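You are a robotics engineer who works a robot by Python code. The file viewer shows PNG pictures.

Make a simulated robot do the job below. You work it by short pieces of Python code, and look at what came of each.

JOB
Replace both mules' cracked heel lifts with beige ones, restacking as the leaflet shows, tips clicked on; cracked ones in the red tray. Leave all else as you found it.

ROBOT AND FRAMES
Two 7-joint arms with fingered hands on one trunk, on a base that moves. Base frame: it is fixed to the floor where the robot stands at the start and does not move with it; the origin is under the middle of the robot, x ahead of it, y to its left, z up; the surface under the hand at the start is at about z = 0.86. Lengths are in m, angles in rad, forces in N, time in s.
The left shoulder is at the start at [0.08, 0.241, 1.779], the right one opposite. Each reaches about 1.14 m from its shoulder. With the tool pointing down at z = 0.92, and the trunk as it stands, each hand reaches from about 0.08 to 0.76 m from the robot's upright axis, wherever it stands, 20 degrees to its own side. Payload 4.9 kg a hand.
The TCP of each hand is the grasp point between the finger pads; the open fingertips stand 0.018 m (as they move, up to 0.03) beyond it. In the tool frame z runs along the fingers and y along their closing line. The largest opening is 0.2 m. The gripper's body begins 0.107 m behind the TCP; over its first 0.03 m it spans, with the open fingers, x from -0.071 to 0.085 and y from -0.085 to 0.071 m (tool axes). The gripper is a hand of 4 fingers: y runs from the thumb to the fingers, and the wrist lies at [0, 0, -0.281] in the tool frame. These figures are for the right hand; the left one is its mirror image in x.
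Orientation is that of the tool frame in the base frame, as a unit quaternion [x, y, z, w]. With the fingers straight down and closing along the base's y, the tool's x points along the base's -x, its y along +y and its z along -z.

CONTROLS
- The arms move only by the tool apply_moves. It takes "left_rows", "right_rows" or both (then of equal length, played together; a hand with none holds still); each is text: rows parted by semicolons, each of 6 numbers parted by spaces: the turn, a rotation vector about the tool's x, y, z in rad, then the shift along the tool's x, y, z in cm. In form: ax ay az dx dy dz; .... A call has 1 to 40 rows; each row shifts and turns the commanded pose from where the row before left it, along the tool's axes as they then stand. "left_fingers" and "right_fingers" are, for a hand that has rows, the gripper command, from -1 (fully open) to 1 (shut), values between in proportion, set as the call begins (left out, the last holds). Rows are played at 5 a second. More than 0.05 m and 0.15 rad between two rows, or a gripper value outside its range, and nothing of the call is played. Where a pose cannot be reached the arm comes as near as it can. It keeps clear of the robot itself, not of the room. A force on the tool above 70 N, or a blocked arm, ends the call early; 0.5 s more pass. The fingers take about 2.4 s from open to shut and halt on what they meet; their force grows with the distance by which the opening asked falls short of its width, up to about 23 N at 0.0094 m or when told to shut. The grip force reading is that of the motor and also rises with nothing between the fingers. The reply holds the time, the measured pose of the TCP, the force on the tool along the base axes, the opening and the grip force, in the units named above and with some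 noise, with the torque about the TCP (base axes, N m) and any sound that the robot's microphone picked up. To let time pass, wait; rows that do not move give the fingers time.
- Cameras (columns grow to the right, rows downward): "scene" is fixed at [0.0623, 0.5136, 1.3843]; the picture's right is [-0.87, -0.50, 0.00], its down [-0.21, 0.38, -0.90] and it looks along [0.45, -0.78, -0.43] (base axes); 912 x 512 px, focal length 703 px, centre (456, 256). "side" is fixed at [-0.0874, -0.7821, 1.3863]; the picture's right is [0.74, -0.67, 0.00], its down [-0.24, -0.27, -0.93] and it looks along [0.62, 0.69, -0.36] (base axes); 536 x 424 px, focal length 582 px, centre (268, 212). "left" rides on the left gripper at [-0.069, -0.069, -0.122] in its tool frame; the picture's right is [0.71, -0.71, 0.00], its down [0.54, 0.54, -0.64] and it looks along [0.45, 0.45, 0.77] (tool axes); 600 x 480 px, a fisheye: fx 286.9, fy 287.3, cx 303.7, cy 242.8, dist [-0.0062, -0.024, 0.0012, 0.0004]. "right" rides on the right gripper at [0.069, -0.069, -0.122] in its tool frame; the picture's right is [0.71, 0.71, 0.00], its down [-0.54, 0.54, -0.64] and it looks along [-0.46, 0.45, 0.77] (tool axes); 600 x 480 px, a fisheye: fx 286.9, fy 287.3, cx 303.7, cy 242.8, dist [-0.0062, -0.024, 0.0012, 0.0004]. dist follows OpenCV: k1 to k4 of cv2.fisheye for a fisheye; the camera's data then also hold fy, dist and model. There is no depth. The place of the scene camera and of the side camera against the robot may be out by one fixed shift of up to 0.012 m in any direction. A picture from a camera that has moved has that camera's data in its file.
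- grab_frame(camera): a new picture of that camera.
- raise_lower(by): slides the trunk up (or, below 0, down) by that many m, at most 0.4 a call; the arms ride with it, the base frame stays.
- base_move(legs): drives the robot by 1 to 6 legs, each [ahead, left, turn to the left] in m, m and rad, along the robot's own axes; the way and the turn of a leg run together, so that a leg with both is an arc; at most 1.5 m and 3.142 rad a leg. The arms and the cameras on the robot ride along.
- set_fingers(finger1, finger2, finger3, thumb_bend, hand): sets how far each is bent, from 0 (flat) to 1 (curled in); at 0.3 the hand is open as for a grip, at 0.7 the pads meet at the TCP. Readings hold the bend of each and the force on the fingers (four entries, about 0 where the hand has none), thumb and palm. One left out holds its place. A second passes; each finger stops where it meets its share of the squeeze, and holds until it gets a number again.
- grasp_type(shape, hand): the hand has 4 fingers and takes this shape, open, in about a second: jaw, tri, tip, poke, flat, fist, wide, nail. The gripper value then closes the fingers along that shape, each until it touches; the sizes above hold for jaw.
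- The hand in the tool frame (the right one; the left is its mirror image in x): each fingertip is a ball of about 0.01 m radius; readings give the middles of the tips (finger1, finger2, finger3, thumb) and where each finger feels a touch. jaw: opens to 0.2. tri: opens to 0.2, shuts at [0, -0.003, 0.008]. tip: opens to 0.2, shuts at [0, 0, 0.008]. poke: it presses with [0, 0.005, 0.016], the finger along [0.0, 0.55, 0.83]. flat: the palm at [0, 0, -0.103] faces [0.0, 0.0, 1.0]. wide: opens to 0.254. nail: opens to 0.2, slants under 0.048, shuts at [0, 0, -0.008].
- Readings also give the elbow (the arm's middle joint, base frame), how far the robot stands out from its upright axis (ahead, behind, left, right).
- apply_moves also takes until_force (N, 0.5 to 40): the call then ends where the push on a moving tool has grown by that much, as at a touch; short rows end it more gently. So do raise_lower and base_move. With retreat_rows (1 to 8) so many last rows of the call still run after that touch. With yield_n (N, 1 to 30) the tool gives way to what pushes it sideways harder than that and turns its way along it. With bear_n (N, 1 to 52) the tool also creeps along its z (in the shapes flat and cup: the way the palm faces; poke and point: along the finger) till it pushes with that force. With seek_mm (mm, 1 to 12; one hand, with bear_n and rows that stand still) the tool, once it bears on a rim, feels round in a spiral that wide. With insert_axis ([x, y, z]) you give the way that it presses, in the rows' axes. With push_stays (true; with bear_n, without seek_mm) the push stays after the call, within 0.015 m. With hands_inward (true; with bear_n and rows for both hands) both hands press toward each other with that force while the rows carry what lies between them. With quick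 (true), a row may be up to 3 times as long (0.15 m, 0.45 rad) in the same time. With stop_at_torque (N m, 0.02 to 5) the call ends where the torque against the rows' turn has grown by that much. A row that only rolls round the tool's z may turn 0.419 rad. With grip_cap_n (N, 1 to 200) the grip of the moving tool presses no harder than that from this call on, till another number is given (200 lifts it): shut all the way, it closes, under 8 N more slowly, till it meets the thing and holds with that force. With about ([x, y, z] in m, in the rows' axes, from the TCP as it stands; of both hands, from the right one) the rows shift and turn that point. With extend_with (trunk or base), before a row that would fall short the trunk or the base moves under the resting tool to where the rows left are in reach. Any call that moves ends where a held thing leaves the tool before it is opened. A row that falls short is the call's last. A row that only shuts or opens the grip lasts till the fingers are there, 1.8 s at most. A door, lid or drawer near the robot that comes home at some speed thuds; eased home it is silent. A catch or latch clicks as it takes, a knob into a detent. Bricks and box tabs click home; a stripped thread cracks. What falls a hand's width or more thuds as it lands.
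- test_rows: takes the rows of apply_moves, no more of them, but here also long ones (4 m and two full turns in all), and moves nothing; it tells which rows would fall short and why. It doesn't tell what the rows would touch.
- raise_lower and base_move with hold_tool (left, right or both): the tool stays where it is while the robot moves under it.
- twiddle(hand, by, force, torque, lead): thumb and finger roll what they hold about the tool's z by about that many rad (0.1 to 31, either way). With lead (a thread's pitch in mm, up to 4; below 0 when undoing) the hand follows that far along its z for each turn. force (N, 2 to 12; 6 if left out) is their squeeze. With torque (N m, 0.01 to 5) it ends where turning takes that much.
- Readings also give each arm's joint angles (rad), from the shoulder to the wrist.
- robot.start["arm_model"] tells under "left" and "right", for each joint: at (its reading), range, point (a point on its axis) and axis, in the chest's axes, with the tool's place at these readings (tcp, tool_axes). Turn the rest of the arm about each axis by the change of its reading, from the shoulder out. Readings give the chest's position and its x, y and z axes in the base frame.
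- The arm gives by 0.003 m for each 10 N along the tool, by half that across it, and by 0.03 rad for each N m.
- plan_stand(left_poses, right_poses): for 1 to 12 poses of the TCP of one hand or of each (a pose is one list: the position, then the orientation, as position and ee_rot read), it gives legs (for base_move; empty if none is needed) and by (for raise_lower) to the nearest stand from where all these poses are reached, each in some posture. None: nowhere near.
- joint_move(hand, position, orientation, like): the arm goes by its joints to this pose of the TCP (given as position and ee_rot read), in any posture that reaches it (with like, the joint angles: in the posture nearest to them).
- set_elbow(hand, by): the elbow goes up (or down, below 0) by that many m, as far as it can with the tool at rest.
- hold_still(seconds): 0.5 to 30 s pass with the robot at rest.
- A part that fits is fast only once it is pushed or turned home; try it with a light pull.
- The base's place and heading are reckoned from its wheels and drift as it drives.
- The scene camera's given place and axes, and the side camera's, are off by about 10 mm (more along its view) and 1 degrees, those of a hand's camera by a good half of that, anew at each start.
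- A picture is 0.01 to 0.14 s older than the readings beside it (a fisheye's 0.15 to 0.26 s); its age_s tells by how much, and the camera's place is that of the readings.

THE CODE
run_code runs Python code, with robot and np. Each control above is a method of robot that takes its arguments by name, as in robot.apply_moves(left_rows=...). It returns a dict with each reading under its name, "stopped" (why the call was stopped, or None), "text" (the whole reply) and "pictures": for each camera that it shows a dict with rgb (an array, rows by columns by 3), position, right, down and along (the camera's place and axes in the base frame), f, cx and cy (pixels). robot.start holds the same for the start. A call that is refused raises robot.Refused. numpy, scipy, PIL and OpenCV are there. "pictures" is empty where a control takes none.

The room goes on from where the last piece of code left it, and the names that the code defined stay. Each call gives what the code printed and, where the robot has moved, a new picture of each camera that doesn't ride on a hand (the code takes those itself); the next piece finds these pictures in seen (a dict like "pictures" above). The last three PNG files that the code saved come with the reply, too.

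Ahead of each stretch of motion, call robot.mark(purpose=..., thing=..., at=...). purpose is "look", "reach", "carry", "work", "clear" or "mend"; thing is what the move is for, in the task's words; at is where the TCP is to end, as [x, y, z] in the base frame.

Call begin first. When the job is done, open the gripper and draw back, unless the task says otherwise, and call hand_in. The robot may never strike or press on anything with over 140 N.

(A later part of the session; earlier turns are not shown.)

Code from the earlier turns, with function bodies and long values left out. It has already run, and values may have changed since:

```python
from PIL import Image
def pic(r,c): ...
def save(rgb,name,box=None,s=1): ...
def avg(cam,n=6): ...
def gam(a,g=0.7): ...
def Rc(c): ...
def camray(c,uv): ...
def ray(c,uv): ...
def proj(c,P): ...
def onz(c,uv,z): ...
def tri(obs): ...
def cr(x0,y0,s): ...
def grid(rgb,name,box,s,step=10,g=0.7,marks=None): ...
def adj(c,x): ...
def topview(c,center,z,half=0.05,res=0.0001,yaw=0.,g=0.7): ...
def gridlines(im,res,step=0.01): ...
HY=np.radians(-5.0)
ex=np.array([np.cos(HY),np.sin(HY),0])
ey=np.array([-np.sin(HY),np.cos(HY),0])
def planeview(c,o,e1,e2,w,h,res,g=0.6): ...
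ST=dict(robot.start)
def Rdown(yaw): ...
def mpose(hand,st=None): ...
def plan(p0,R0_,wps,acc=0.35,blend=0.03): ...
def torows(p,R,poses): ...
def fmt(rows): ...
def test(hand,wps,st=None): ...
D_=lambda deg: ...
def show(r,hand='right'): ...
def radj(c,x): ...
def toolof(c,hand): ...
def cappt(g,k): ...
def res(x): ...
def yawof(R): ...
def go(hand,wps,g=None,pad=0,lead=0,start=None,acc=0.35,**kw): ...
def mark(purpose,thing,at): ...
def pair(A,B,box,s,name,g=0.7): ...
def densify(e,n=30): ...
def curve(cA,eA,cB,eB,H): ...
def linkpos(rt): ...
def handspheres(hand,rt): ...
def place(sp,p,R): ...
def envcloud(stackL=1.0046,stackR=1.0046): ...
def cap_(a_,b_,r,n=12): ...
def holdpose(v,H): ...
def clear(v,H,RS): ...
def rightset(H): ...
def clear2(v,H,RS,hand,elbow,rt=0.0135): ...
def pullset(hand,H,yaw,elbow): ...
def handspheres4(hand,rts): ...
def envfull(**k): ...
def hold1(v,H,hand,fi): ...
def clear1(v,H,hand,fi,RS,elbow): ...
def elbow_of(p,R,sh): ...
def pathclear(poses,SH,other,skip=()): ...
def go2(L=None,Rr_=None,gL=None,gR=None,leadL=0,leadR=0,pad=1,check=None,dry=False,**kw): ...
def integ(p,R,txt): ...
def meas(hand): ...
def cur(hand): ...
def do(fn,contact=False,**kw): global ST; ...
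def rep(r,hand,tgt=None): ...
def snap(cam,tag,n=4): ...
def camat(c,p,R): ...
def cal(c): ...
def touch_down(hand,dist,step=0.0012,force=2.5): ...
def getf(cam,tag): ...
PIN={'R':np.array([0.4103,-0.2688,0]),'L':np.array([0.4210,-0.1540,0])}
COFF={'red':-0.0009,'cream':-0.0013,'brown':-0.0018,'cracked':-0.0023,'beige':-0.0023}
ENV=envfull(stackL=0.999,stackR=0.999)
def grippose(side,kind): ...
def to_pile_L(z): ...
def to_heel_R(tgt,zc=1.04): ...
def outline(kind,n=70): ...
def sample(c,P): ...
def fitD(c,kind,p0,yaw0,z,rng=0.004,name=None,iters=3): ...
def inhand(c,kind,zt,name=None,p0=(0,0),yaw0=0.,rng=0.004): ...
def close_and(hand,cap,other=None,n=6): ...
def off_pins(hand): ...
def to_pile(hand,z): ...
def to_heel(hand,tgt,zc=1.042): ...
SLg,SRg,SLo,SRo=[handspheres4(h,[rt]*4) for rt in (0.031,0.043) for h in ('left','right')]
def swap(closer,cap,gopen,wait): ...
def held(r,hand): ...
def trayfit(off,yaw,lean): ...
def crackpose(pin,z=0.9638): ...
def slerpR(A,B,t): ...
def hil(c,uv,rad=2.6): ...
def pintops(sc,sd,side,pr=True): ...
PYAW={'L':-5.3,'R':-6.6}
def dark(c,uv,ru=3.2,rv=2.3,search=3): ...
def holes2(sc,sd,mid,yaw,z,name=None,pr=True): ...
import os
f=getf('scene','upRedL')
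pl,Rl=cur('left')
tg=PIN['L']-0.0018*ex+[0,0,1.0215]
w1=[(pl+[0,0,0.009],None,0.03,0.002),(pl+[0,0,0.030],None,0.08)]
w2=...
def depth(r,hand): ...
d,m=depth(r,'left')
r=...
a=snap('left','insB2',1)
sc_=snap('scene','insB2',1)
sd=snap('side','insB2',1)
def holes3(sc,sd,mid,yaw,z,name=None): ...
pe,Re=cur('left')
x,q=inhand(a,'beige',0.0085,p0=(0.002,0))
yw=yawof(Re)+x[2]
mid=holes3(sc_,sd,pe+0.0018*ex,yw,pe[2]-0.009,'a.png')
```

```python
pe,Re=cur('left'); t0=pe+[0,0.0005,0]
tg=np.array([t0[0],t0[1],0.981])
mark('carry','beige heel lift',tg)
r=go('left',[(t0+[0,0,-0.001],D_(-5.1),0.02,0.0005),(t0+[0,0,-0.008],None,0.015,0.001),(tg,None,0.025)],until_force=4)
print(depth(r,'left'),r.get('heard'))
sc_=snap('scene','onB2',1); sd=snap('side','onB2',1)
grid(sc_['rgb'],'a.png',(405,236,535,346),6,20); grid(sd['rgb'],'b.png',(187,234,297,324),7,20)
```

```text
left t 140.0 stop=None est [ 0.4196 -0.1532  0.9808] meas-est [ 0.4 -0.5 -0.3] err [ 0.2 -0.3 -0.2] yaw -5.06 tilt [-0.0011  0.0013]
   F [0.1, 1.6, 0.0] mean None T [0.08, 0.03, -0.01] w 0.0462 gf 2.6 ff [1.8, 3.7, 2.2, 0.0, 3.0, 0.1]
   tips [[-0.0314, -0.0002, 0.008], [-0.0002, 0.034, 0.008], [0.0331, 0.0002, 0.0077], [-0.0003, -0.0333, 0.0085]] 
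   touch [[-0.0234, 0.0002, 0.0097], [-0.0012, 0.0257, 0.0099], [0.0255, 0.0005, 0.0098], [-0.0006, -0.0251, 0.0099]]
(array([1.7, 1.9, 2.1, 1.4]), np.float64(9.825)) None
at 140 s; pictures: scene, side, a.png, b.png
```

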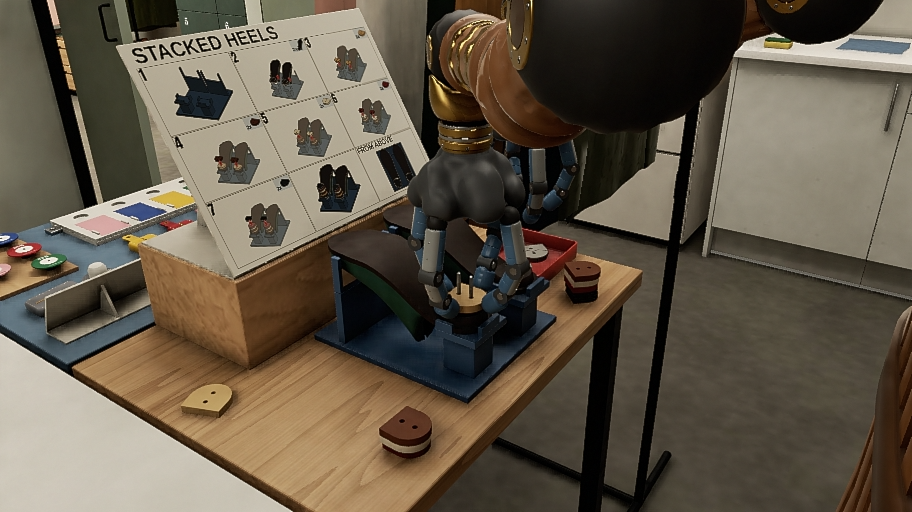

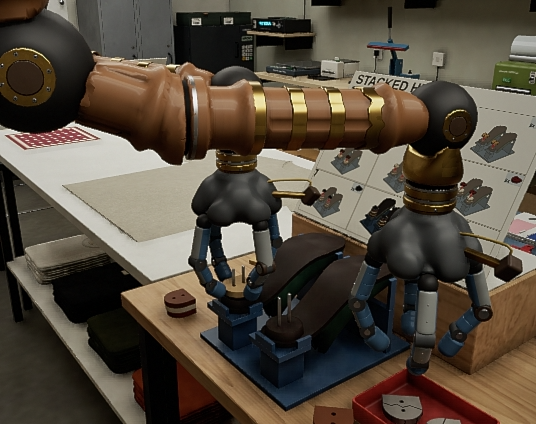

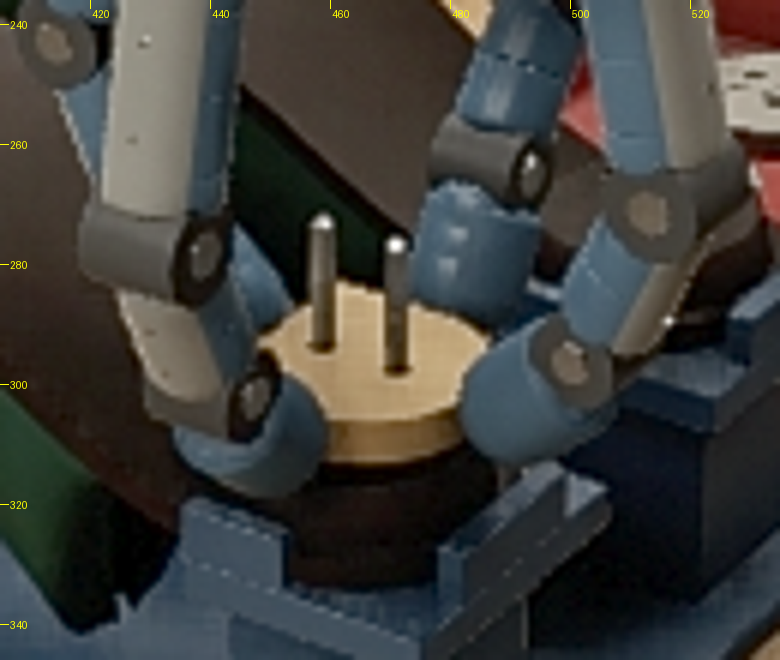

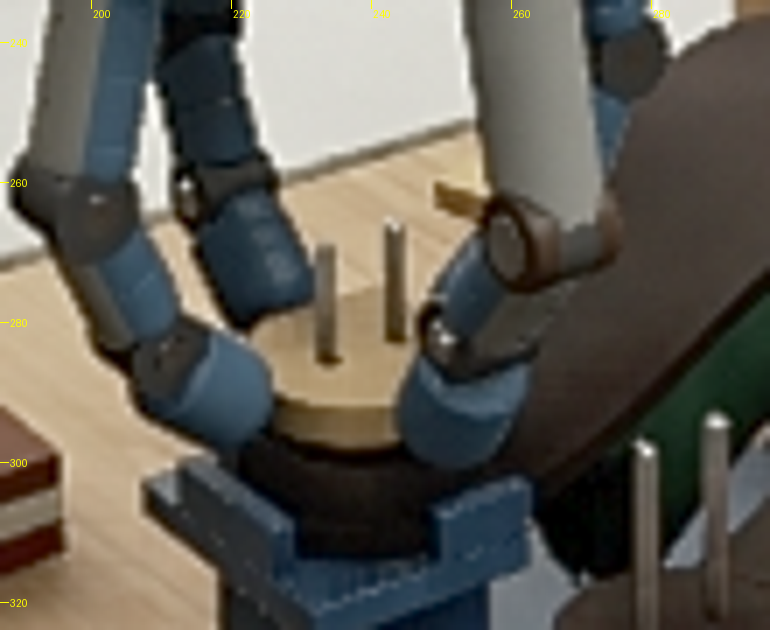

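```python
print(linkpos(0.038),linkpos(0.033))
for tag in ('hoverB2c','hoverB2b','hoverB2','waitB2','dropped'):
    try:
        c=getf('left',tag); x,q=fitD(cal(c),'beige',(0.658,0.0556),np.radians(106.5),0.8707+0.001); print(tag,x,np.degrees(x[2]),q)
    except Exception as e: print(tag,e)
hB1=np.radians(106.5); gB1=np.array([0.658,0.0556,0])+COFF['beige']*np.array([np.cos(hB1),np.sin(hB1),0])
SH=handspheres4('left',[0.038]*4)
for yaw in list(range(-110,-50,6))+list(range(0,50,5)):
    out=[]
    for z in (0.88,0.91,0.95,1.0):
        s_=place(SH,gB1+[0,0,z],D_(yaw)); m=s_[:,2]>0.895; d=ENV.query(s_[m,:3])[0]-s_[m,3]; out.append((round(1000*d.min(),1),int(np.where(m)[0][d.argmin()])))
    print(yaw,out)
sc_=getf('scene','onB2'); 
grid(sc_['rgb'],'a.png',(130,220,330,440),4.5,20,marks=proj(cal(sc_),np.array([[0.670,-0.023,0.8607],[0.670,-0.023,0.99],[0.82,-0.036,0.99],[0.82,-0.036,0.8607],gB1+[0,0,0.8707]])))
```

```text
(array([0.038, 0.008]), array([ 0.0564, -0.0104]), array([ 0.0734, -0.0489]), array([ 0.054, -0.111])) (array([0.033, 0.008]), array([ 0.0523, -0.0096]), array([ 0.0709, -0.0479]), array([ 0.054, -0.111]))
hoverB2c [0.6572 0.0552 1.8499 1.0001] 105.9907709881242 (65, 44, 0.17)
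hoverB2b [0.6574 0.0552 1.8588 0.999 ] 106.50153339979508 (65, 51, 0.18)
hoverB2 [0.6577 0.0539 1.7565 1.0048] 100.64086744196598 (60, 33, 0.24)
waitB2 [0.6296 0.0603 2.9209 1.    ] 167.356932646257 (3, 3, 0.0)
dropped [0.6832 0.0904 0.0924 0.9999] 5.295448277570644 (8, 8, 0.04)
-110 [(np.float64(13.6), 12), (np.float64(13.8), 9), (np.float64(14.9), 4), (np.float64(22.1), 1)]
-104 [(np.float64(7.1), 9), (np.float64(7.1), 9), (np.float64(8.1), 5), (np.float64(18.1), 2)]
-98 [(np.float64(0.3), 8), (np.float64(0.3), 8), (np.float64(1.0), 5), (np.float64(14.3), 2)]
-92 [(np.float64(-6.9), 6), (np.float64(-6.9), 6), (np.float64(-6.1), 5), (np.float64(11.7), 2)]
-86 [(np.float64(-13.9), 6), (np.float64(-13.9), 6), (np.float64(-12.9), 5), (np.float64(9.7), 3)]
-80 [(np.float64(-13.3), 7), (np.float64(-13.3), 7), (np.float64(-13.1), 5), (np.float64(6.3), 4)]
-74 [(np.float64(-13.2), 6), (np.float64(-13.2), 6), (np.float64(-11.2), 5), (np.float64(3.2), 5)]
-68 [(np.float64(-12.4), 6), (np.float64(-12.4), 6), (np.float64(-8.9), 5), (np.float64(0.2), 6)]
-62 [(np.float64(-9.0), 6), (np.float64(-9.0), 6), (np.float64(-5.3), 5), (np.float64(-0.5), 6)]
-56 [(np.float64(-4.8), 6), (np.float64(-4.8), 6), (np.float64(-1.5), 6), (np.float64(2.3), 6)]
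0 [(np.float64(-9.5), 45), (np.float64(-9.5), 45), (np.float64(-10.5), 57), (np.float64(-8.1), 57)]
5 [(np.float64(-13.7), 47), (np.float64(-13.7), 47), (np.float64(-13.3), 44), (np.float64(-6.8), 57)]
10 [(np.float64(-13.3), 46), (np.float64(-13.3), 46), (np.float64(-13.1), 44), (np.float64(-1.1), 57)]
15 [(np.float64(-12.3), 46), (np.float64(-12.3), 46), (np.float64(-11.5), 44), (np.float64(3.8), 44)]
20 [(np.float64(-13.6), 45), (np.float64(-13.6), 45), (np.float64(-9.3), 44), (np.float64(1.3), 45)]
25 [(np.float64(-11.3), 45), (np.float64(-11.3), 45), (np.float64(-6.9), 44), (np.float64(-0.7), 45)]
30 [(np.float64(-7.9), 45), (np.float64(-7.9), 45), (np.float64(-3.8), 44), (np.float64(-0.0), 45)]
35 [(np.float64(-4.0), 45), (np.float64(-4.0), 45), (np.float64(-0.9), 45), (np.float64(3.1), 45)]
40 [(np.float64(0.3), 45), (np.float64(0.3), 45), (np.float64(2.7), 45), (np.float64(7.8), 45)]
45 [(np.float64(5.0), 45), (np.float64(5.0), 45), (np.float64(6.9), 45), (np.float64(13.1), 45)]
at 140 s; pictures: a.png
```

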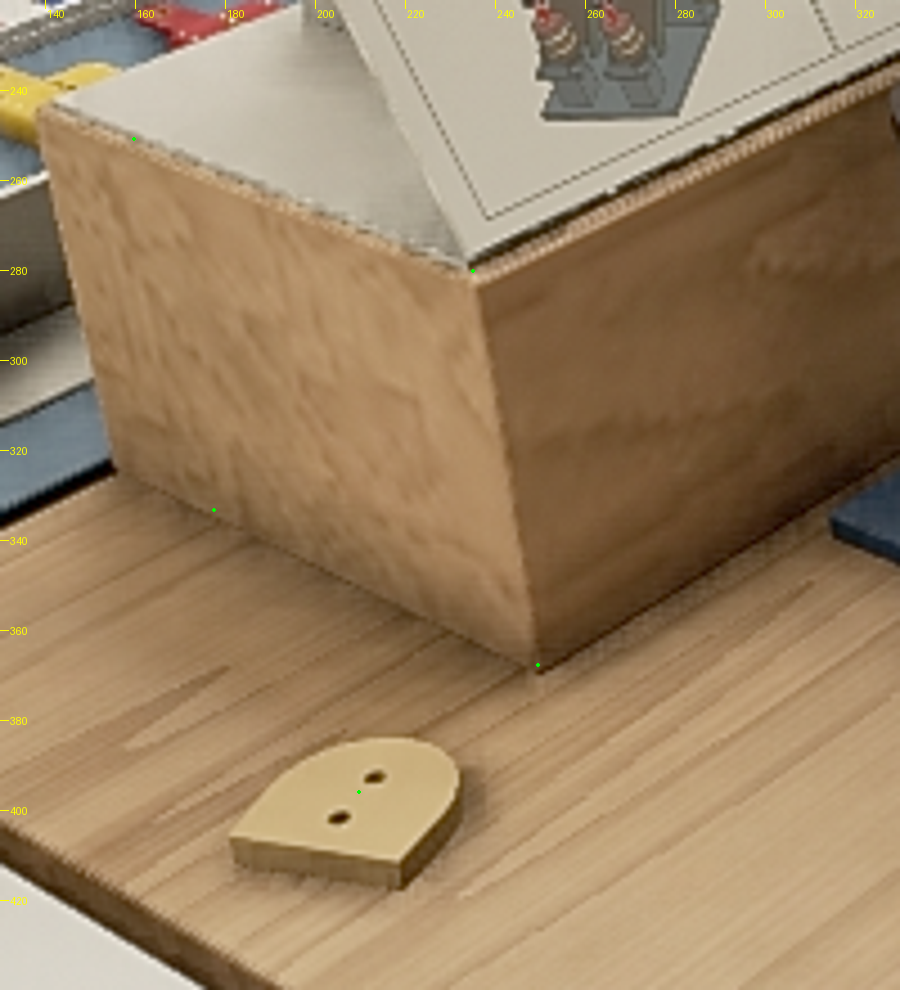

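```python
S=cal(getf('scene','bare2'))
grid(getf('scene','onB2')['rgb'],'a.png',(225,345,275,385),16,10)
print(onz(S,(249.6,369.9),0.8607),onz(S,(155.5,324.5),0.8607),onz(S,(236.5,283.5),0.9896),onz(S,(139,243),0.9896),onz(S,(330,320.7),0.8607))
E=ENV.data; m=(E[:,2]>0.92)&(E[:,2]<0.93)&(E[:,1]>-0.05)&(E[:,0]>0.63); print(E[m][np.argsort(E[m][:,0])][:12]); print(E[m].max(0))
c=getf('left','hoverB2b')
Image.fromarray(gridlines(topview(cal(c),(0.67,0.0),0.8617,0.08,0.0002),0.0002)).save('b.png')
print(robot.start['arm_model']['left'][-1] if isinstance(robot.start['arm_model']['left'],list) else {k:v for k,v in robot.start['arm_model']['left'].items()})
print(ST['left_joint angles'])
```

```text
[ 0.6668 -0.0195  0.8607] [ 0.8672 -0.0374  0.8607] [ 0.6629 -0.018   0.9896] [ 0.8663 -0.0399  0.9896] [ 0.6522 -0.1667  0.8607]
[[ 0.6614 -0.0494  0.925 ]
 [ 0.6619 -0.0444  0.925 ]
 [ 0.6623 -0.0394  0.925 ]
 [ 0.6628 -0.0344  0.925 ]
 [ 0.6632 -0.0294  0.925 ]
 [ 0.6636 -0.0245  0.925 ]
 [ 0.6641 -0.0195  0.925 ]
 [ 0.6645 -0.0145  0.925 ]
 [ 0.6645 -0.0145  0.925 ]
 [ 0.6695 -0.0149  0.925 ]
 [ 0.6745 -0.0154  0.925 ]
 [ 0.6794 -0.0158  0.925 ]]
[ 0.8289 -0.0145  0.925 ]
{'at': [-0.34139, 0.2625, -0.08674, 1.73014, 0.02391, -1.98968, 2.00573], 'range': [[-1.8675, 1.8675], [-1.15192, 2.16421], [-2.56563, 2.56563], [0.03491, 2.56563], [-2.86234, 2.86234], [-2.00713, 2.00713], [-3.00197, 3.00197]], 'point': [[0.074, 0.2433, 0.1104], [0.0744, 0.2432, 0.0001], [0.1076, 0.2314, -0.1294], [0.2214, 0.1871, -0.4206], [0.3464, 0.13, -0.4039], [0.5784, 0.0221, -0.2884], [0.5788, 0.022, -0.3584]], 'axis': [[-0.0032, 0.0013, 1.0], [-0.3348, -0.9423, 0.0001], [-0.2476, 0.0881, 0.9648], [-0.4124, -0.9107, -0.0227], [-0.8263, 0.3844, -0.4116], [-0.4215, -0.9068, -0.0008], [-0.0053, 0.0016, 1.0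]], 'slides': [False, False, False, False, False, False, False], 'tcp': [0.5799, 0.0217, -0.5691], 'tool_axes': [[-1.0, 0.0, -0.0053], [0.0, 1.0, -0.0016], [0.0053, -0.0016, -1.0]]}
[-0.719, 0.161, -0.173, 1.314, 0.026, -1.475, 2.372]
at 140 s; pictures: a.png, b.png
```

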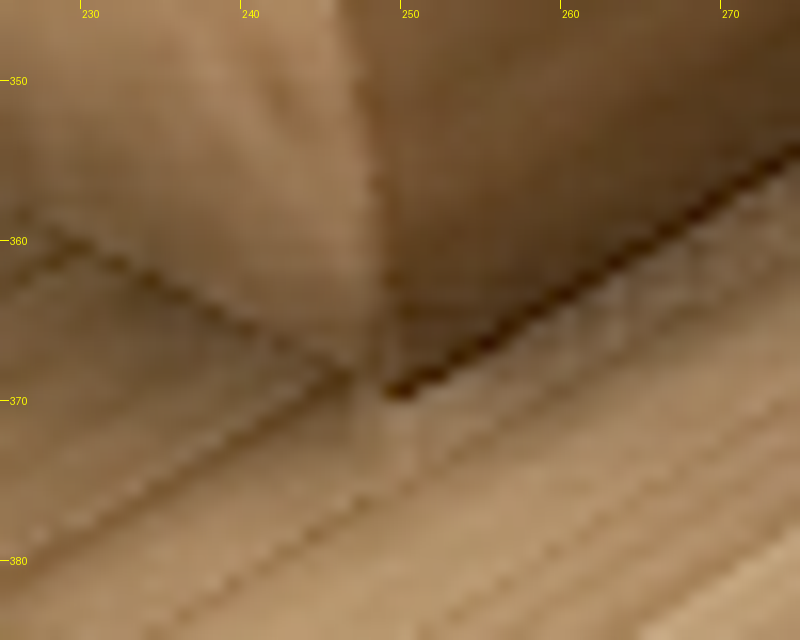

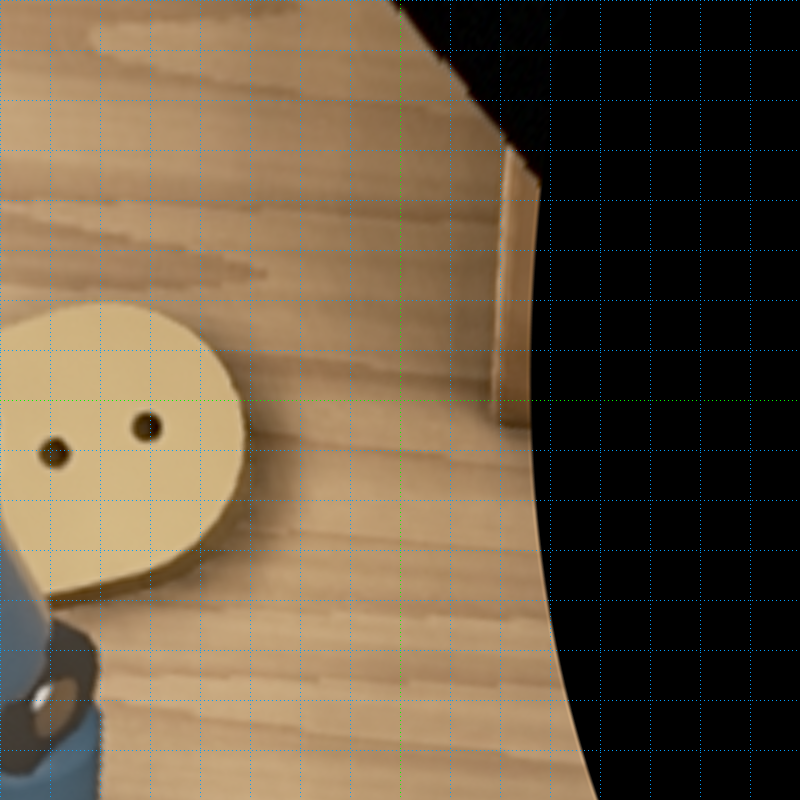

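```python
hB1=np.radians(106.3); mB1=np.array([0.6574,0.0552,0]); YB=42.5
gB1=mB1+np.array([np.cos(hB1),np.sin(hB1),0])*(-0.0018)
pl,Rl=cur('left')
wA=[(np.array([pl[0],pl[1],1.04]),None,0.1,0.02),(np.array([0.50,-0.01,1.04]),D_(15),0.23,0.05),(np.array([0.635,0.072,0.975]),D_(YB),0.22,0.03),(gB1+[0,0.004,0.925],None,0.12)]
SH=handspheres4('left',[0.04]*4)
go2(wA,None,check=(SH,SRo),dry=True)
go2(wA+[(gB1+[0,0,0.8795],None,0.1)],None,check=(SH,SRo),dry=True)
p,R=cur('left'); rows=torows(p,R,plan(p,R,wA+[(gB1+[0,0,0.8795],None,0.1)])); print(robot.test_rows(left_rows=fmt(rows))['text'][:900])
```

```text
rows 17 hand-hand [124, 125, 128, 138, 158, 194, 236, 273, 301, 328, 359, 378, 382, 381, 379, 379, 379]
env [(2, 60), (2, 60), (11, 60), (21, 60), (24, 60), (25, 60), (50, 60), (62, 60), (70, 60), (60, 60), (31, 60), (18, 60), (20, 60), (12, 60), (7, 60), (6, 60), (6, 60)]
every row is in reach
rows 19 hand-hand [124, 125, 128, 139, 161, 198, 241, 277, 304, 332, 365, 379, 382, 380, 380, 381, 382, 382, 382]
env [(2, 60), (2, 60), (12, 60), (21, 60), (23, 60), (25, 60), (54, 60), (63, 60), (71, 60), (56, 60), (25, 60), (18, 60), (19, 60), (10, 60), (6, 60), (4, 60), (2, 60), (0, 60), (0, 60)]
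every row is in reach
every row is in reach
left fingertips at the last pose, as now bent (base frame): [[0.682, 0.076, 0.872], [0.636, 0.079, 0.872], [0.634, 0.032, 0.872], [0.681, 0.03, 0.871]]
at 140 s; pictures: scene, side
```

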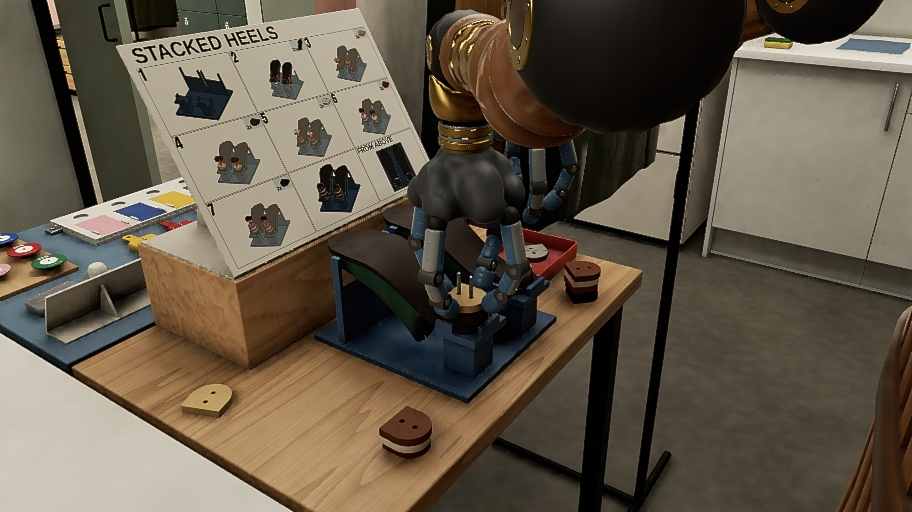

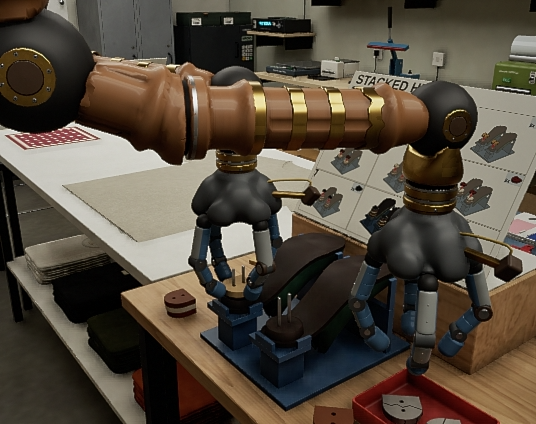

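```python
uB=np.array([np.cos(np.radians(YB)),np.sin(np.radians(YB)),0]); gB1=mB1+0.0018*uB
wA[-1]=(gB1+[0,0.002,0.92],None,0.12)
mark('reach','second beige heel lift',wA[-1][0])
r=go('left',wA,g=0.38,lead=2,pad=2); print(r.get('heard'),r['chest position'],r['right_position'],r['left_joint angles'])
c=snap('left','hoverB1',4); sc_=snap('scene','hoverB1',3); sd=snap('side','hoverB1',3)
x,q=fitD(cal(c),'beige',mB1[:2],hB1,0.8717); print(x,np.degrees(x[2]),q)
grid(c['rgb'],'a.png',(0,0,600,480),1.6,40)
grid(sc_['rgb'],'b.png',(405,236,535,346),6,20); grid(sd['rgb'],'c.png',(187,234,297,324),7,20)
```

```text
left t 145.0 stop=None est [0.6592 0.059  0.9205] meas-est [0.6 0.6 0.5] err [0.5 0.5 0.5] yaw 42.56 tilt [ 0.0005 -0.0007]
   F [-0.4, -0.2, -0.3] mean [-0.08, -0.18, 0.24] T [-0.01, 0.01, 0.02] w 0.0619 gf 0.0 ff [0.0, 0.1, 0.1, 0.0, 0.1, 0.1]
   tips [[-0.0418, -0.0001, 0.0083], [0.0004, 0.0416, 0.0092], [0.0399, -0.0003, 0.0085], [0.0002, -0.0409, 0.0076]] 
   touch None
None [0.0058, -0.0013, 1.7787] [0.4732, -0.4384, 0.9867] [-0.361, 0.464, 0.126, 0.721, -0.059, -1.178, 2.588]
[0.6569 0.0543 1.8516 1.0071] 106.0880880559777 (64, 50, 0.12)
at 145 s; pictures: scene, side, a.png, b.png, c.png
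```

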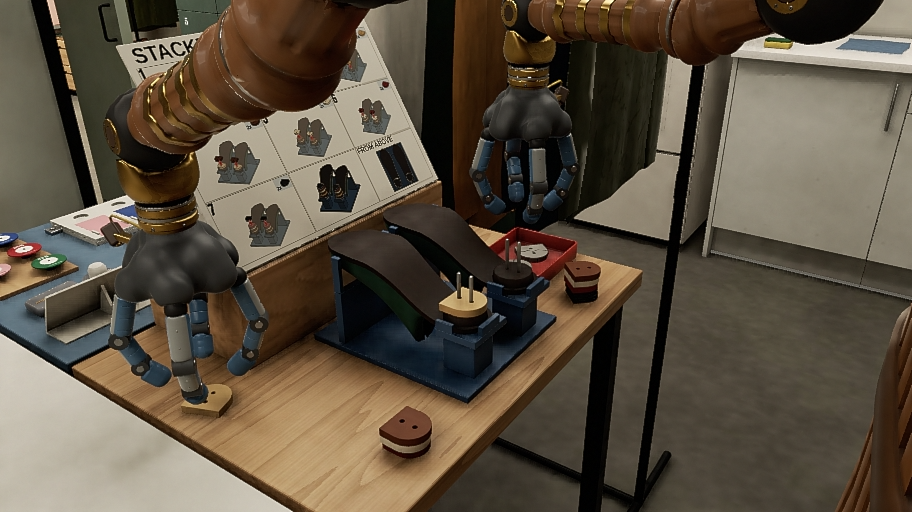

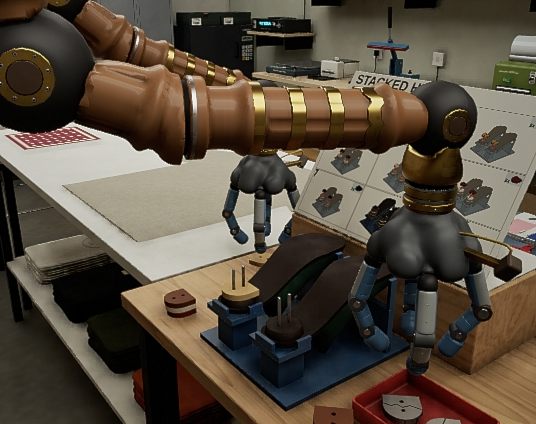

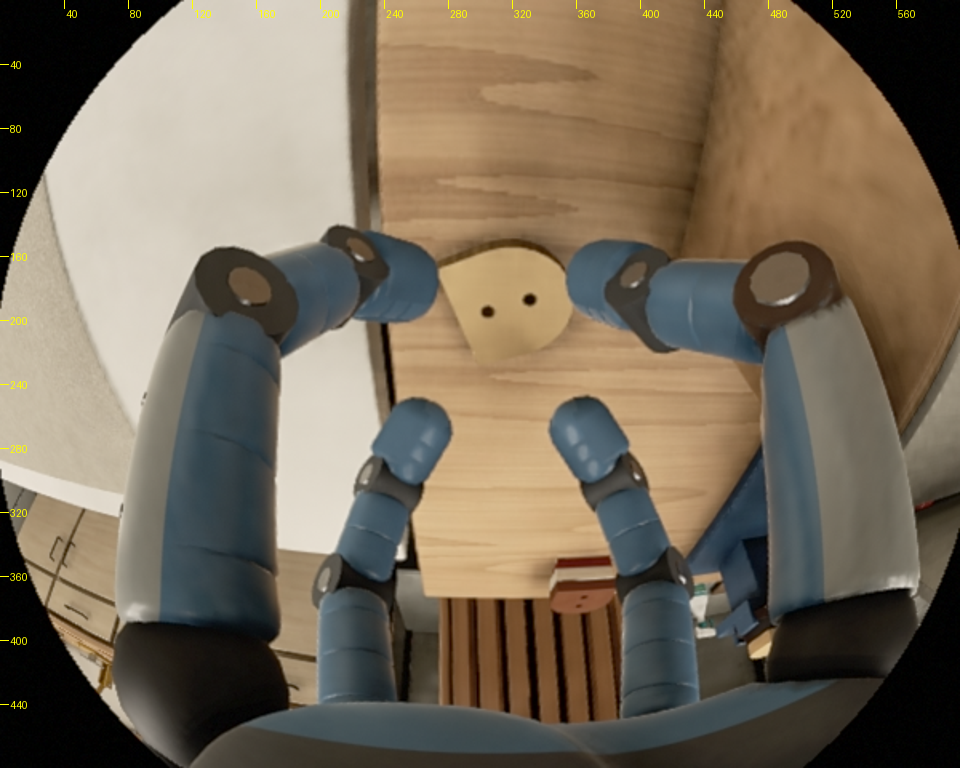

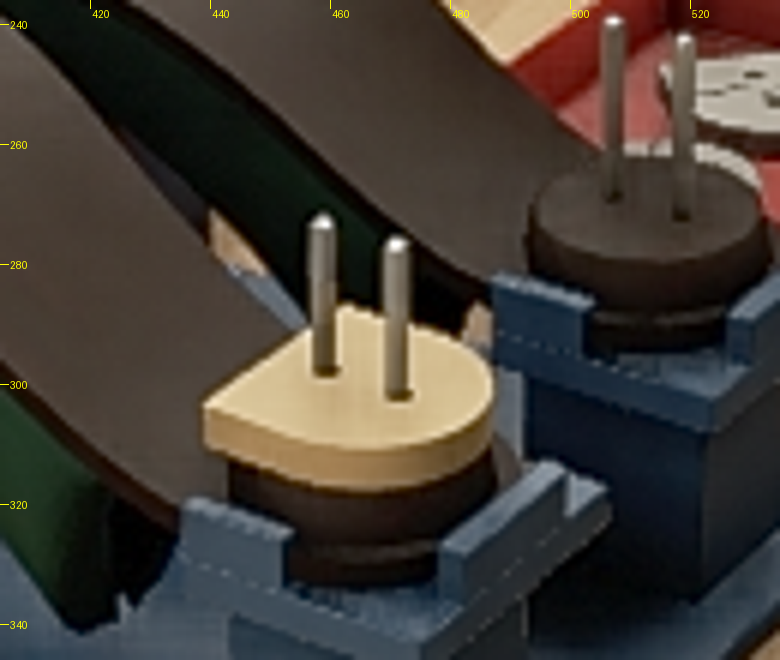

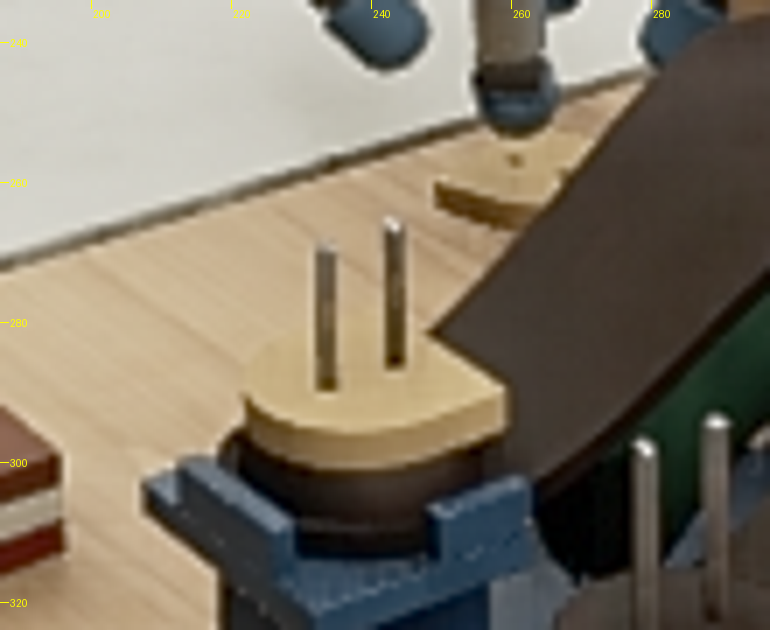

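```python
mB1=np.array([x[0],x[1],0]); gB1=mB1+0.0018*uB
mark('reach','second beige heel lift',gB1+[0,0,0.879])
r=go('left',[(gB1+[0,0,0.897],D_(YB),0.07,0.004),(gB1+[0,0,0.884],None,0.04,0.002),(gB1+[0,0,0.8785],None,0.02)],pad=2,contact=True)
print(r['chest position'],r['left_joint angles'])
c=snap('left','preB1',2); inhand(c,'beige',0.008,yaw0=hB1-np.radians(YB))
grid(c['rgb'],'a.png',(100,40,580,420),2,40)
```

```text
left t 147.7 stop=None est [0.6582 0.0556 0.8785] meas-est [ 1.5 -0.4  1.1] err [-0.  0. -0.] yaw 42.50 tilt [-0. -0.]
   F [-0.5, -0.1, 4.6] mean [-0.46, 0.23, 4.66] T [0.07, 0.09, -0.03] w 0.0634 gf 0.0 ff [0.8, 2.4, 1.0, 0.0, 0.3, 0.0]
   tips [[-0.0418, -0.0001, 0.0083], [-0.0001, 0.0407, 0.0082], [0.0398, 0.0004, 0.0075], [0.0002, -0.0409, 0.0076]] 
   touch [[-0.0389, -0.0006, 0.0182], [-0.0017, 0.0397, 0.0178], [0.0385, 0.0004, 0.0194], None]
[0.0064, -0.0027, 1.7781] [-0.367, 0.66, 0.328, 0.253, -0.253, -0.901, 2.58]
  preB1 beige: x -1.89 y 0.89 yaw 63.24 scale 1.014 (72, 66, 0.1)
at 148 s; pictures: scene, side, a.png
```

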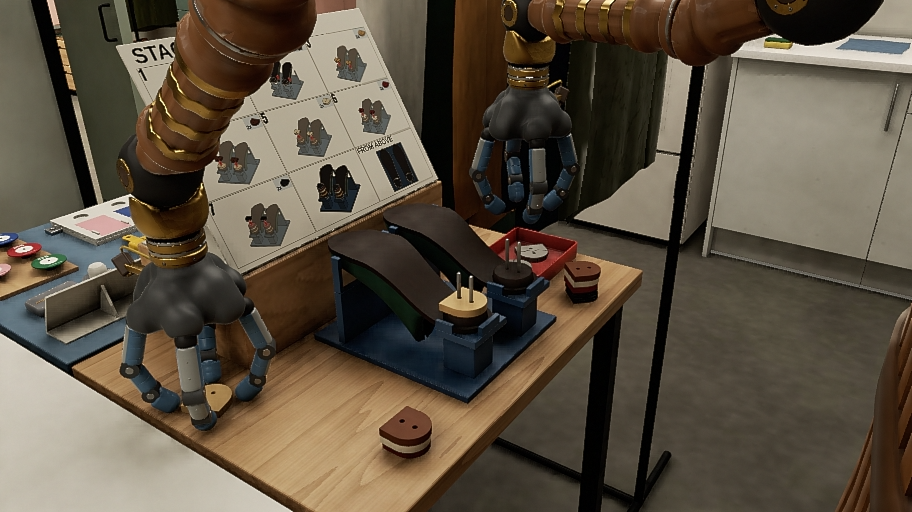

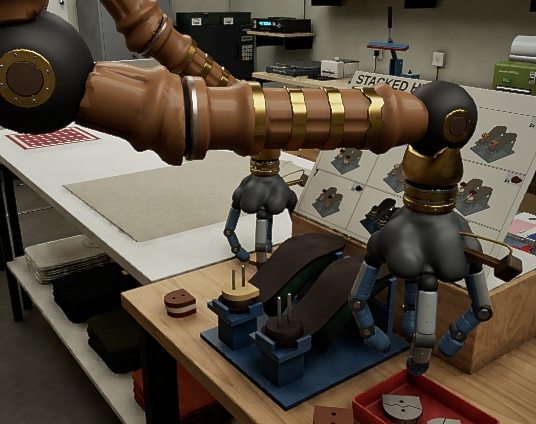

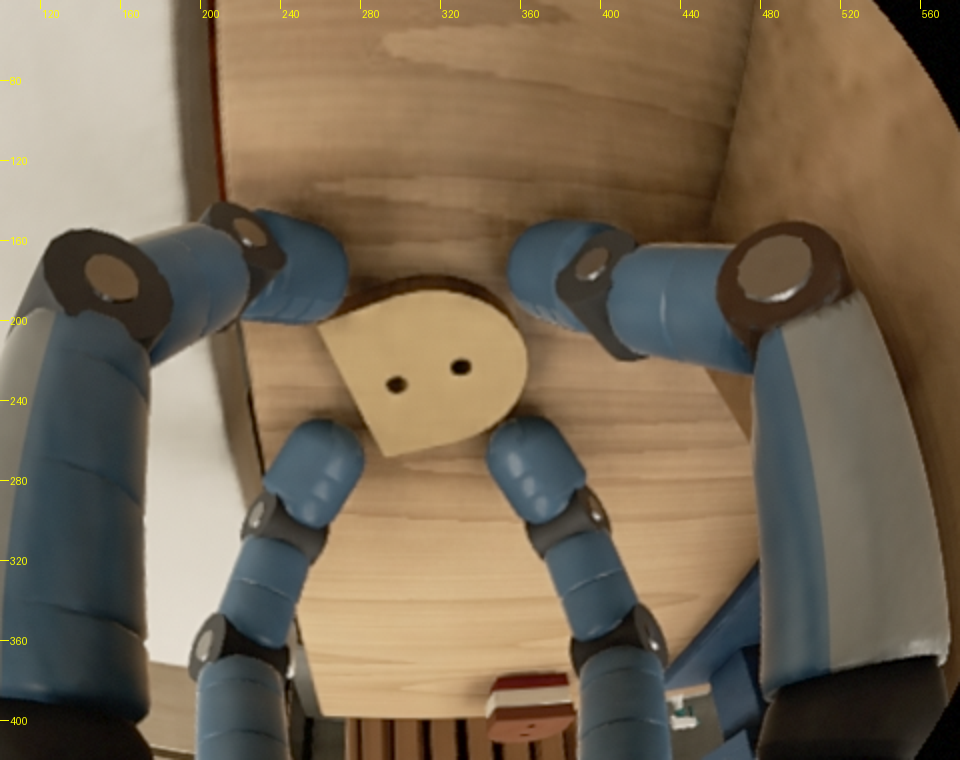

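```python
r=do(robot.apply_moves,contact=True,left_rows=fmt([np.zeros(6)]*6),left_fingers=1.0,grip_cap_n=3.5); rep(r,'left'); print(depth(r,'left'))
c=snap('left','gripB1',2); xh,q=inhand(c,'beige',0.008,yaw0=hB1-np.radians(YB),name='b.png')
grid(c['rgb'],'a.png',(150,90,450,390),3,20)
```

```text
left t 149.6 stop=None est [0.6582 0.0556 0.8785] meas-est [ 1.6 -0.2  1.3] err None yaw 42.50 tilt [-0. -0.]
   F [-0.2, -0.3, 3.2] mean [-0.31, 0.25, 4.93] T [-0.02, 0.05, 0.01] w 0.0512 gf 3.6 ff [2.7, 3.5, 5.8, 0.0, 2.3, 0.1]
   tips [[-0.0356, 0.0003, 0.008], [-0.0001, 0.0343, 0.0075], [0.0344, -0.0007, 0.0084], [0.0001, -0.0328, 0.007]] 
   touch [[-0.0283, 0.0031, 0.0081], [0.0022, 0.0293, 0.0122], [0.0306, 0.002, 0.013], [0.0011, -0.0246, 0.0089]]
(array([0.1, 4.7, 4.6, 1.9]), np.float64(10.549999999999999))
  gripB1 beige: x -2.20 y 1.61 yaw 64.10 scale 1.015 (61, 48, 0.12)
at 150 s; pictures: scene, side, b.png, a.png
```

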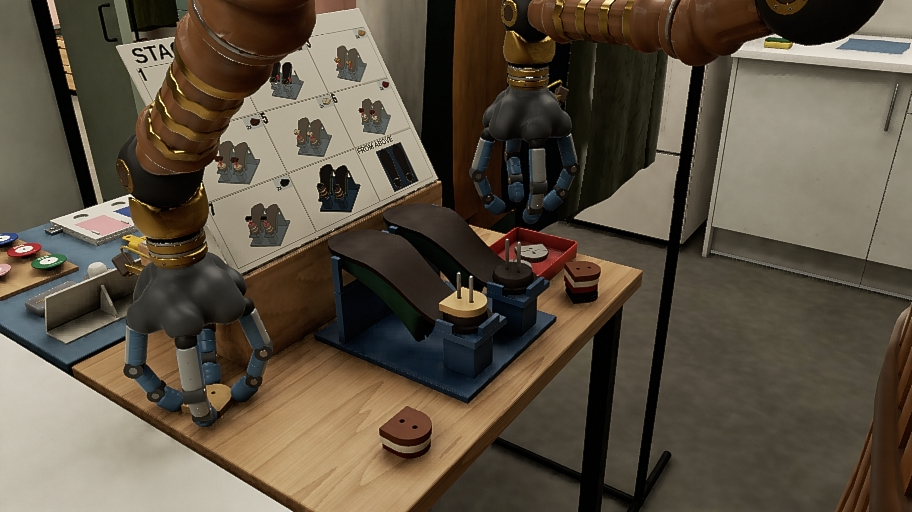

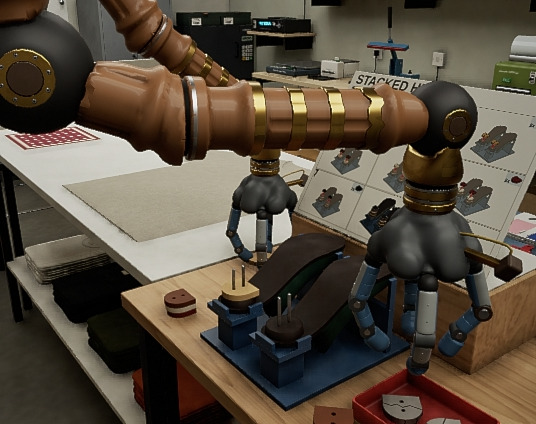

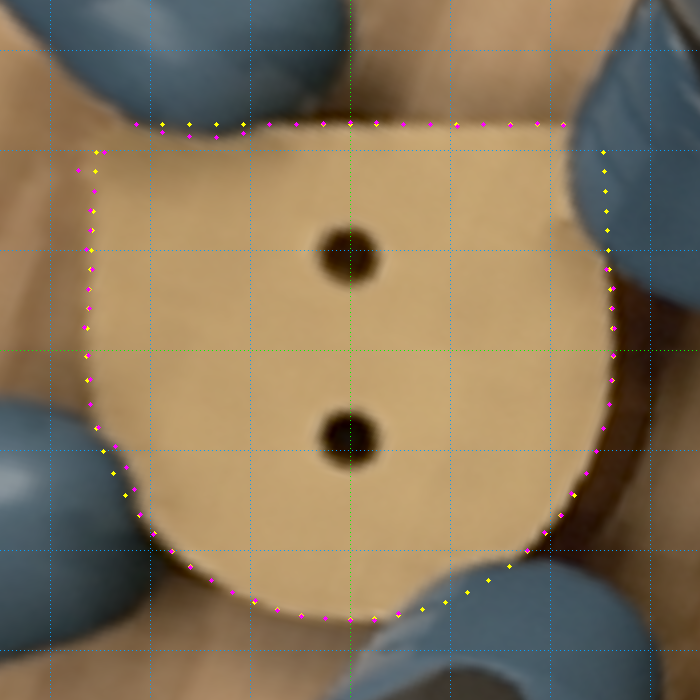

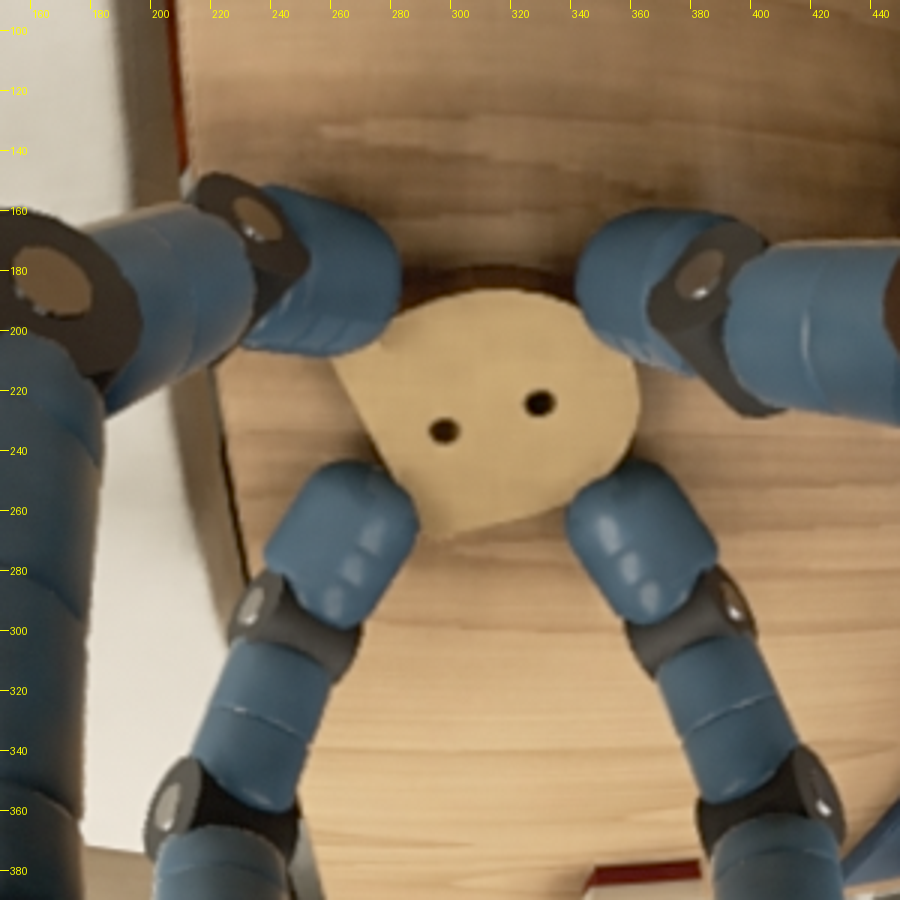

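```python
def heelpose(side,xh,z):
    yw=np.radians(PYAW[side])-xh[2]; c_,s_=np.cos(yw),np.sin(yw)
    return PIN[side]-np.array([c_*xh[0]-s_*xh[1],s_*xh[0]+c_*xh[1],0])+[0,0,z],Rdown(yw)
BI={'left':np.array([0.0006,-0.0005,0,0]),'right':np.zeros(4)}   # what the hand camera reads short by
tg,Rt=heelpose('R',xh+BI['left'],1.0235); print(tg,np.degrees(yawof(Rt)))
pl,Rl=cur('left')
w1=[(pl+[-0.002,0.002,0.028],None,0.06)]
def w2f(tg,Rt): return [(np.array([0.60,0.055,0.985]),D_(25),0.22,0.04),(np.array([0.455,-0.07,1.052]),D_(-20),0.23,0.05),(tg+[0,0.012,0.026],Rt,0.2,0.014),(tg,None,0.07)]
go2(w1+w2f(tg,Rt),None,check=(handspheres4('left',[0.035]*4),SRo),dry=True)
```

```text
[ 0.4109 -0.2694  1.0235] -70.70438520253926
rows 22 hand-hand [384, 384, 383, 381, 377, 355, 328, 301, 278, 249, 217, 187, 154, 123, 96, 76, 64, 48, 36, 27, 23, 23]
env [(5, 60), (6, 60), (6, 60), (1, 60), (1, 60), (29, 60), (47, 60), (64, 60), (58, 60), (63, 60), (46, 60), (36, 60), (35, 60), (35, 60), (34, 60), (34, 60), (33, 60), (32, 60), (25, 60), (14, 60), (8, 60), (8, 60)]
every row is in reach
at 150 s; pictures: scene, side
```

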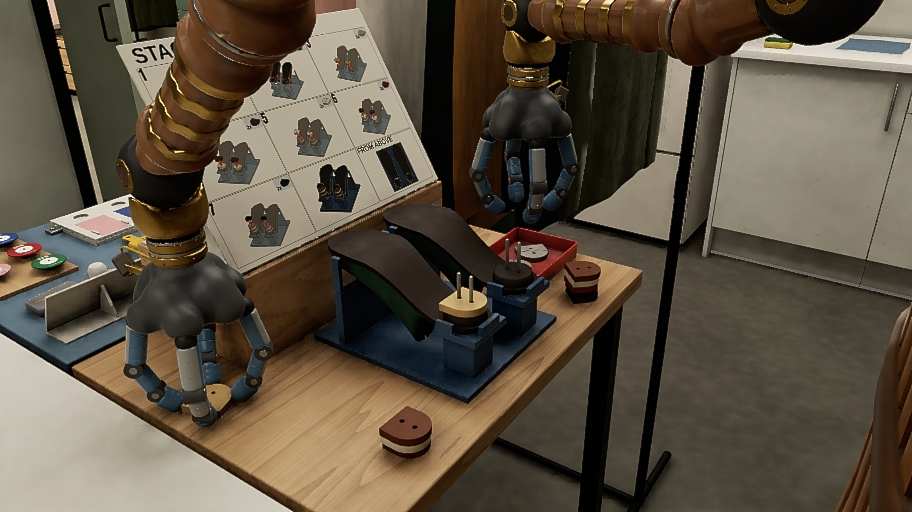

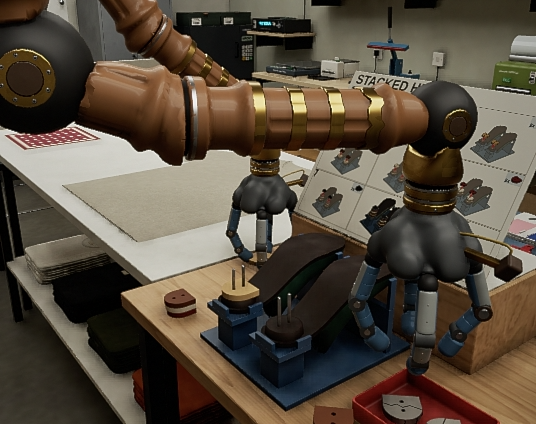

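```python
def w2f(tg,Rt): return [(np.array([0.625,0.066,0.95]),None,0.2,0.02),(np.array([0.455,-0.07,1.056]),D_(-20),0.23,0.05),(tg+[0,0.012,0.026],Rt,0.2,0.014),(tg,None,0.07)]
mark('carry','second beige heel lift',tg)
r=go('left',w1,pad=1,grip_cap_n=3)
d,m=depth(r,'left'); print(d,m)
c=snap('left','upB1',1); xh,q=inhand(c,'beige',0.0088,yaw0=xh[2],p0=xh[:2])
tg,Rt=heelpose('R',xh+BI['left'],1.0235)
if len(d)==4 and m<10.8 and not r['stopped'] and min(r['left_finger forces'][i] for i in (0,1,2,4))>1.2:
    pr,_=cur('right')
    r=go2(w2f(tg,Rt),[(pr+[0.004,-0.026,0],None,0.05)],pad=2,check=(handspheres4('left',[0.035]*4),SRo)); print(depth(r,'left'),r.get('heard'))
    a=snap('left','insB1',1); sc_=snap('scene','insB1',1); sd=snap('side','insB1',1); b=snap('right','insB1',1)
    grid(a['rgb'],'a.png',(150,60,450,360),3,20); grid(sc_['rgb'],'b.png',(460,195,570,305),7,20); grid(sd['rgb'],'c.png',(235,250,335,345),8,20)
```

```text
left t 151.1 stop=None est [0.6563 0.0579 0.9062] meas-est [ 0.2  0.7 -0.6] err [ 0.1  0.3 -0.3] yaw 42.57 tilt [ 0.0004 -0.0005]
   F [-0.4, -0.6, 0.3] mean None T [-0.02, -0.02, 0.0] w 0.0516 gf 2.6 ff [1.9, 1.9, 2.6, 0.0, 2.3, 0.0]
   tips [[-0.0356, 0.0003, 0.008], [-0.0001, 0.0343, 0.0075], [0.0362, -0.0007, 0.0084], [0.0001, -0.0328, 0.007]] 
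   touch [[-0.0265, 0.0033, 0.0088], [0.0041, 0.0271, 0.0092], [0.0284, 0.0008, 0.0088], [0.0012, -0.025, 0.0091]]
[0.8 1.7 0.4 2.1] 8.975
  upB1 beige: x -2.81 y 1.94 yaw 63.71 scale 1.018 (59, 39, 0.16)
rows 22 hand-hand [388, 395, 398, 386, 358, 333, 311, 295, 270, 242, 214, 182, 150, 122, 100, 85, 73, 61, 52, 47, 47, 47]
env [(8, 64), (10, 70), (8, 77), (16, 80), (30, 80), (56, 80), (51, 80), (51, 80), (58, 80), (46, 80), (38, 80), (38, 80), (37, 80), (36, 80), (35, 80), (34, 80), (33, 80), (25, 80), (14, 80), (9, 80), (9, 80), (9, 80)]
left t 154.7 stop=stopped in row 16 (left hand): the held thing left the tool; the commanded pose is now the measured one est [ 0.4306 -0.1754  1.0512] meas-est [-0.   0.2 -0. ] err [19.8 94.7 27.7] yaw -48.14 tilt [0.0009 0.0054]
   F [-0.2, 0.6, -0.1] mean None T [-0.01, -0.01, -0.01] w 0.0394 gf 0.1 ff [0.0, 0.0, 0.0, 0.1, 0.0, 0.1]
   tips [[-0.0296, 0.0, 0.008], [-0.0002, 0.0301, 0.0081], [0.0299, -0.0007, 0.0078], [0.0003, -0.0279, 0.0075]] 
   touch None
right t 154.7 stop=stopped in row 16 (left hand): the held thing left the tool; the commanded pose is now the measured one est [ 0.4782 -0.4654  0.9853] meas-est [-0.1  0.2  0.4] err [0.2 0.6 0.3] yaw 39.93 tilt [0.0003 0.0004]
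   F [-0.6, -0.9, 1.2] mean None T [0.01, -0.01, 0.01] w 0.0599 gf 0.0 ff [0.1, 0.0, 0.0, 0.0, 0.0, 0.0]
   tips [[0.0404, -0.0002, 0.0074], [-0.0001, 0.0402, 0.0082], [-0.0391, -0.0002, 0.0082], [0.0004, -0.0389, 0.0085]] 
   touch None
(array([], dtype=float64), 99) None
at 156 s; pictures: scene, side, a.png, b.png, c.png
```

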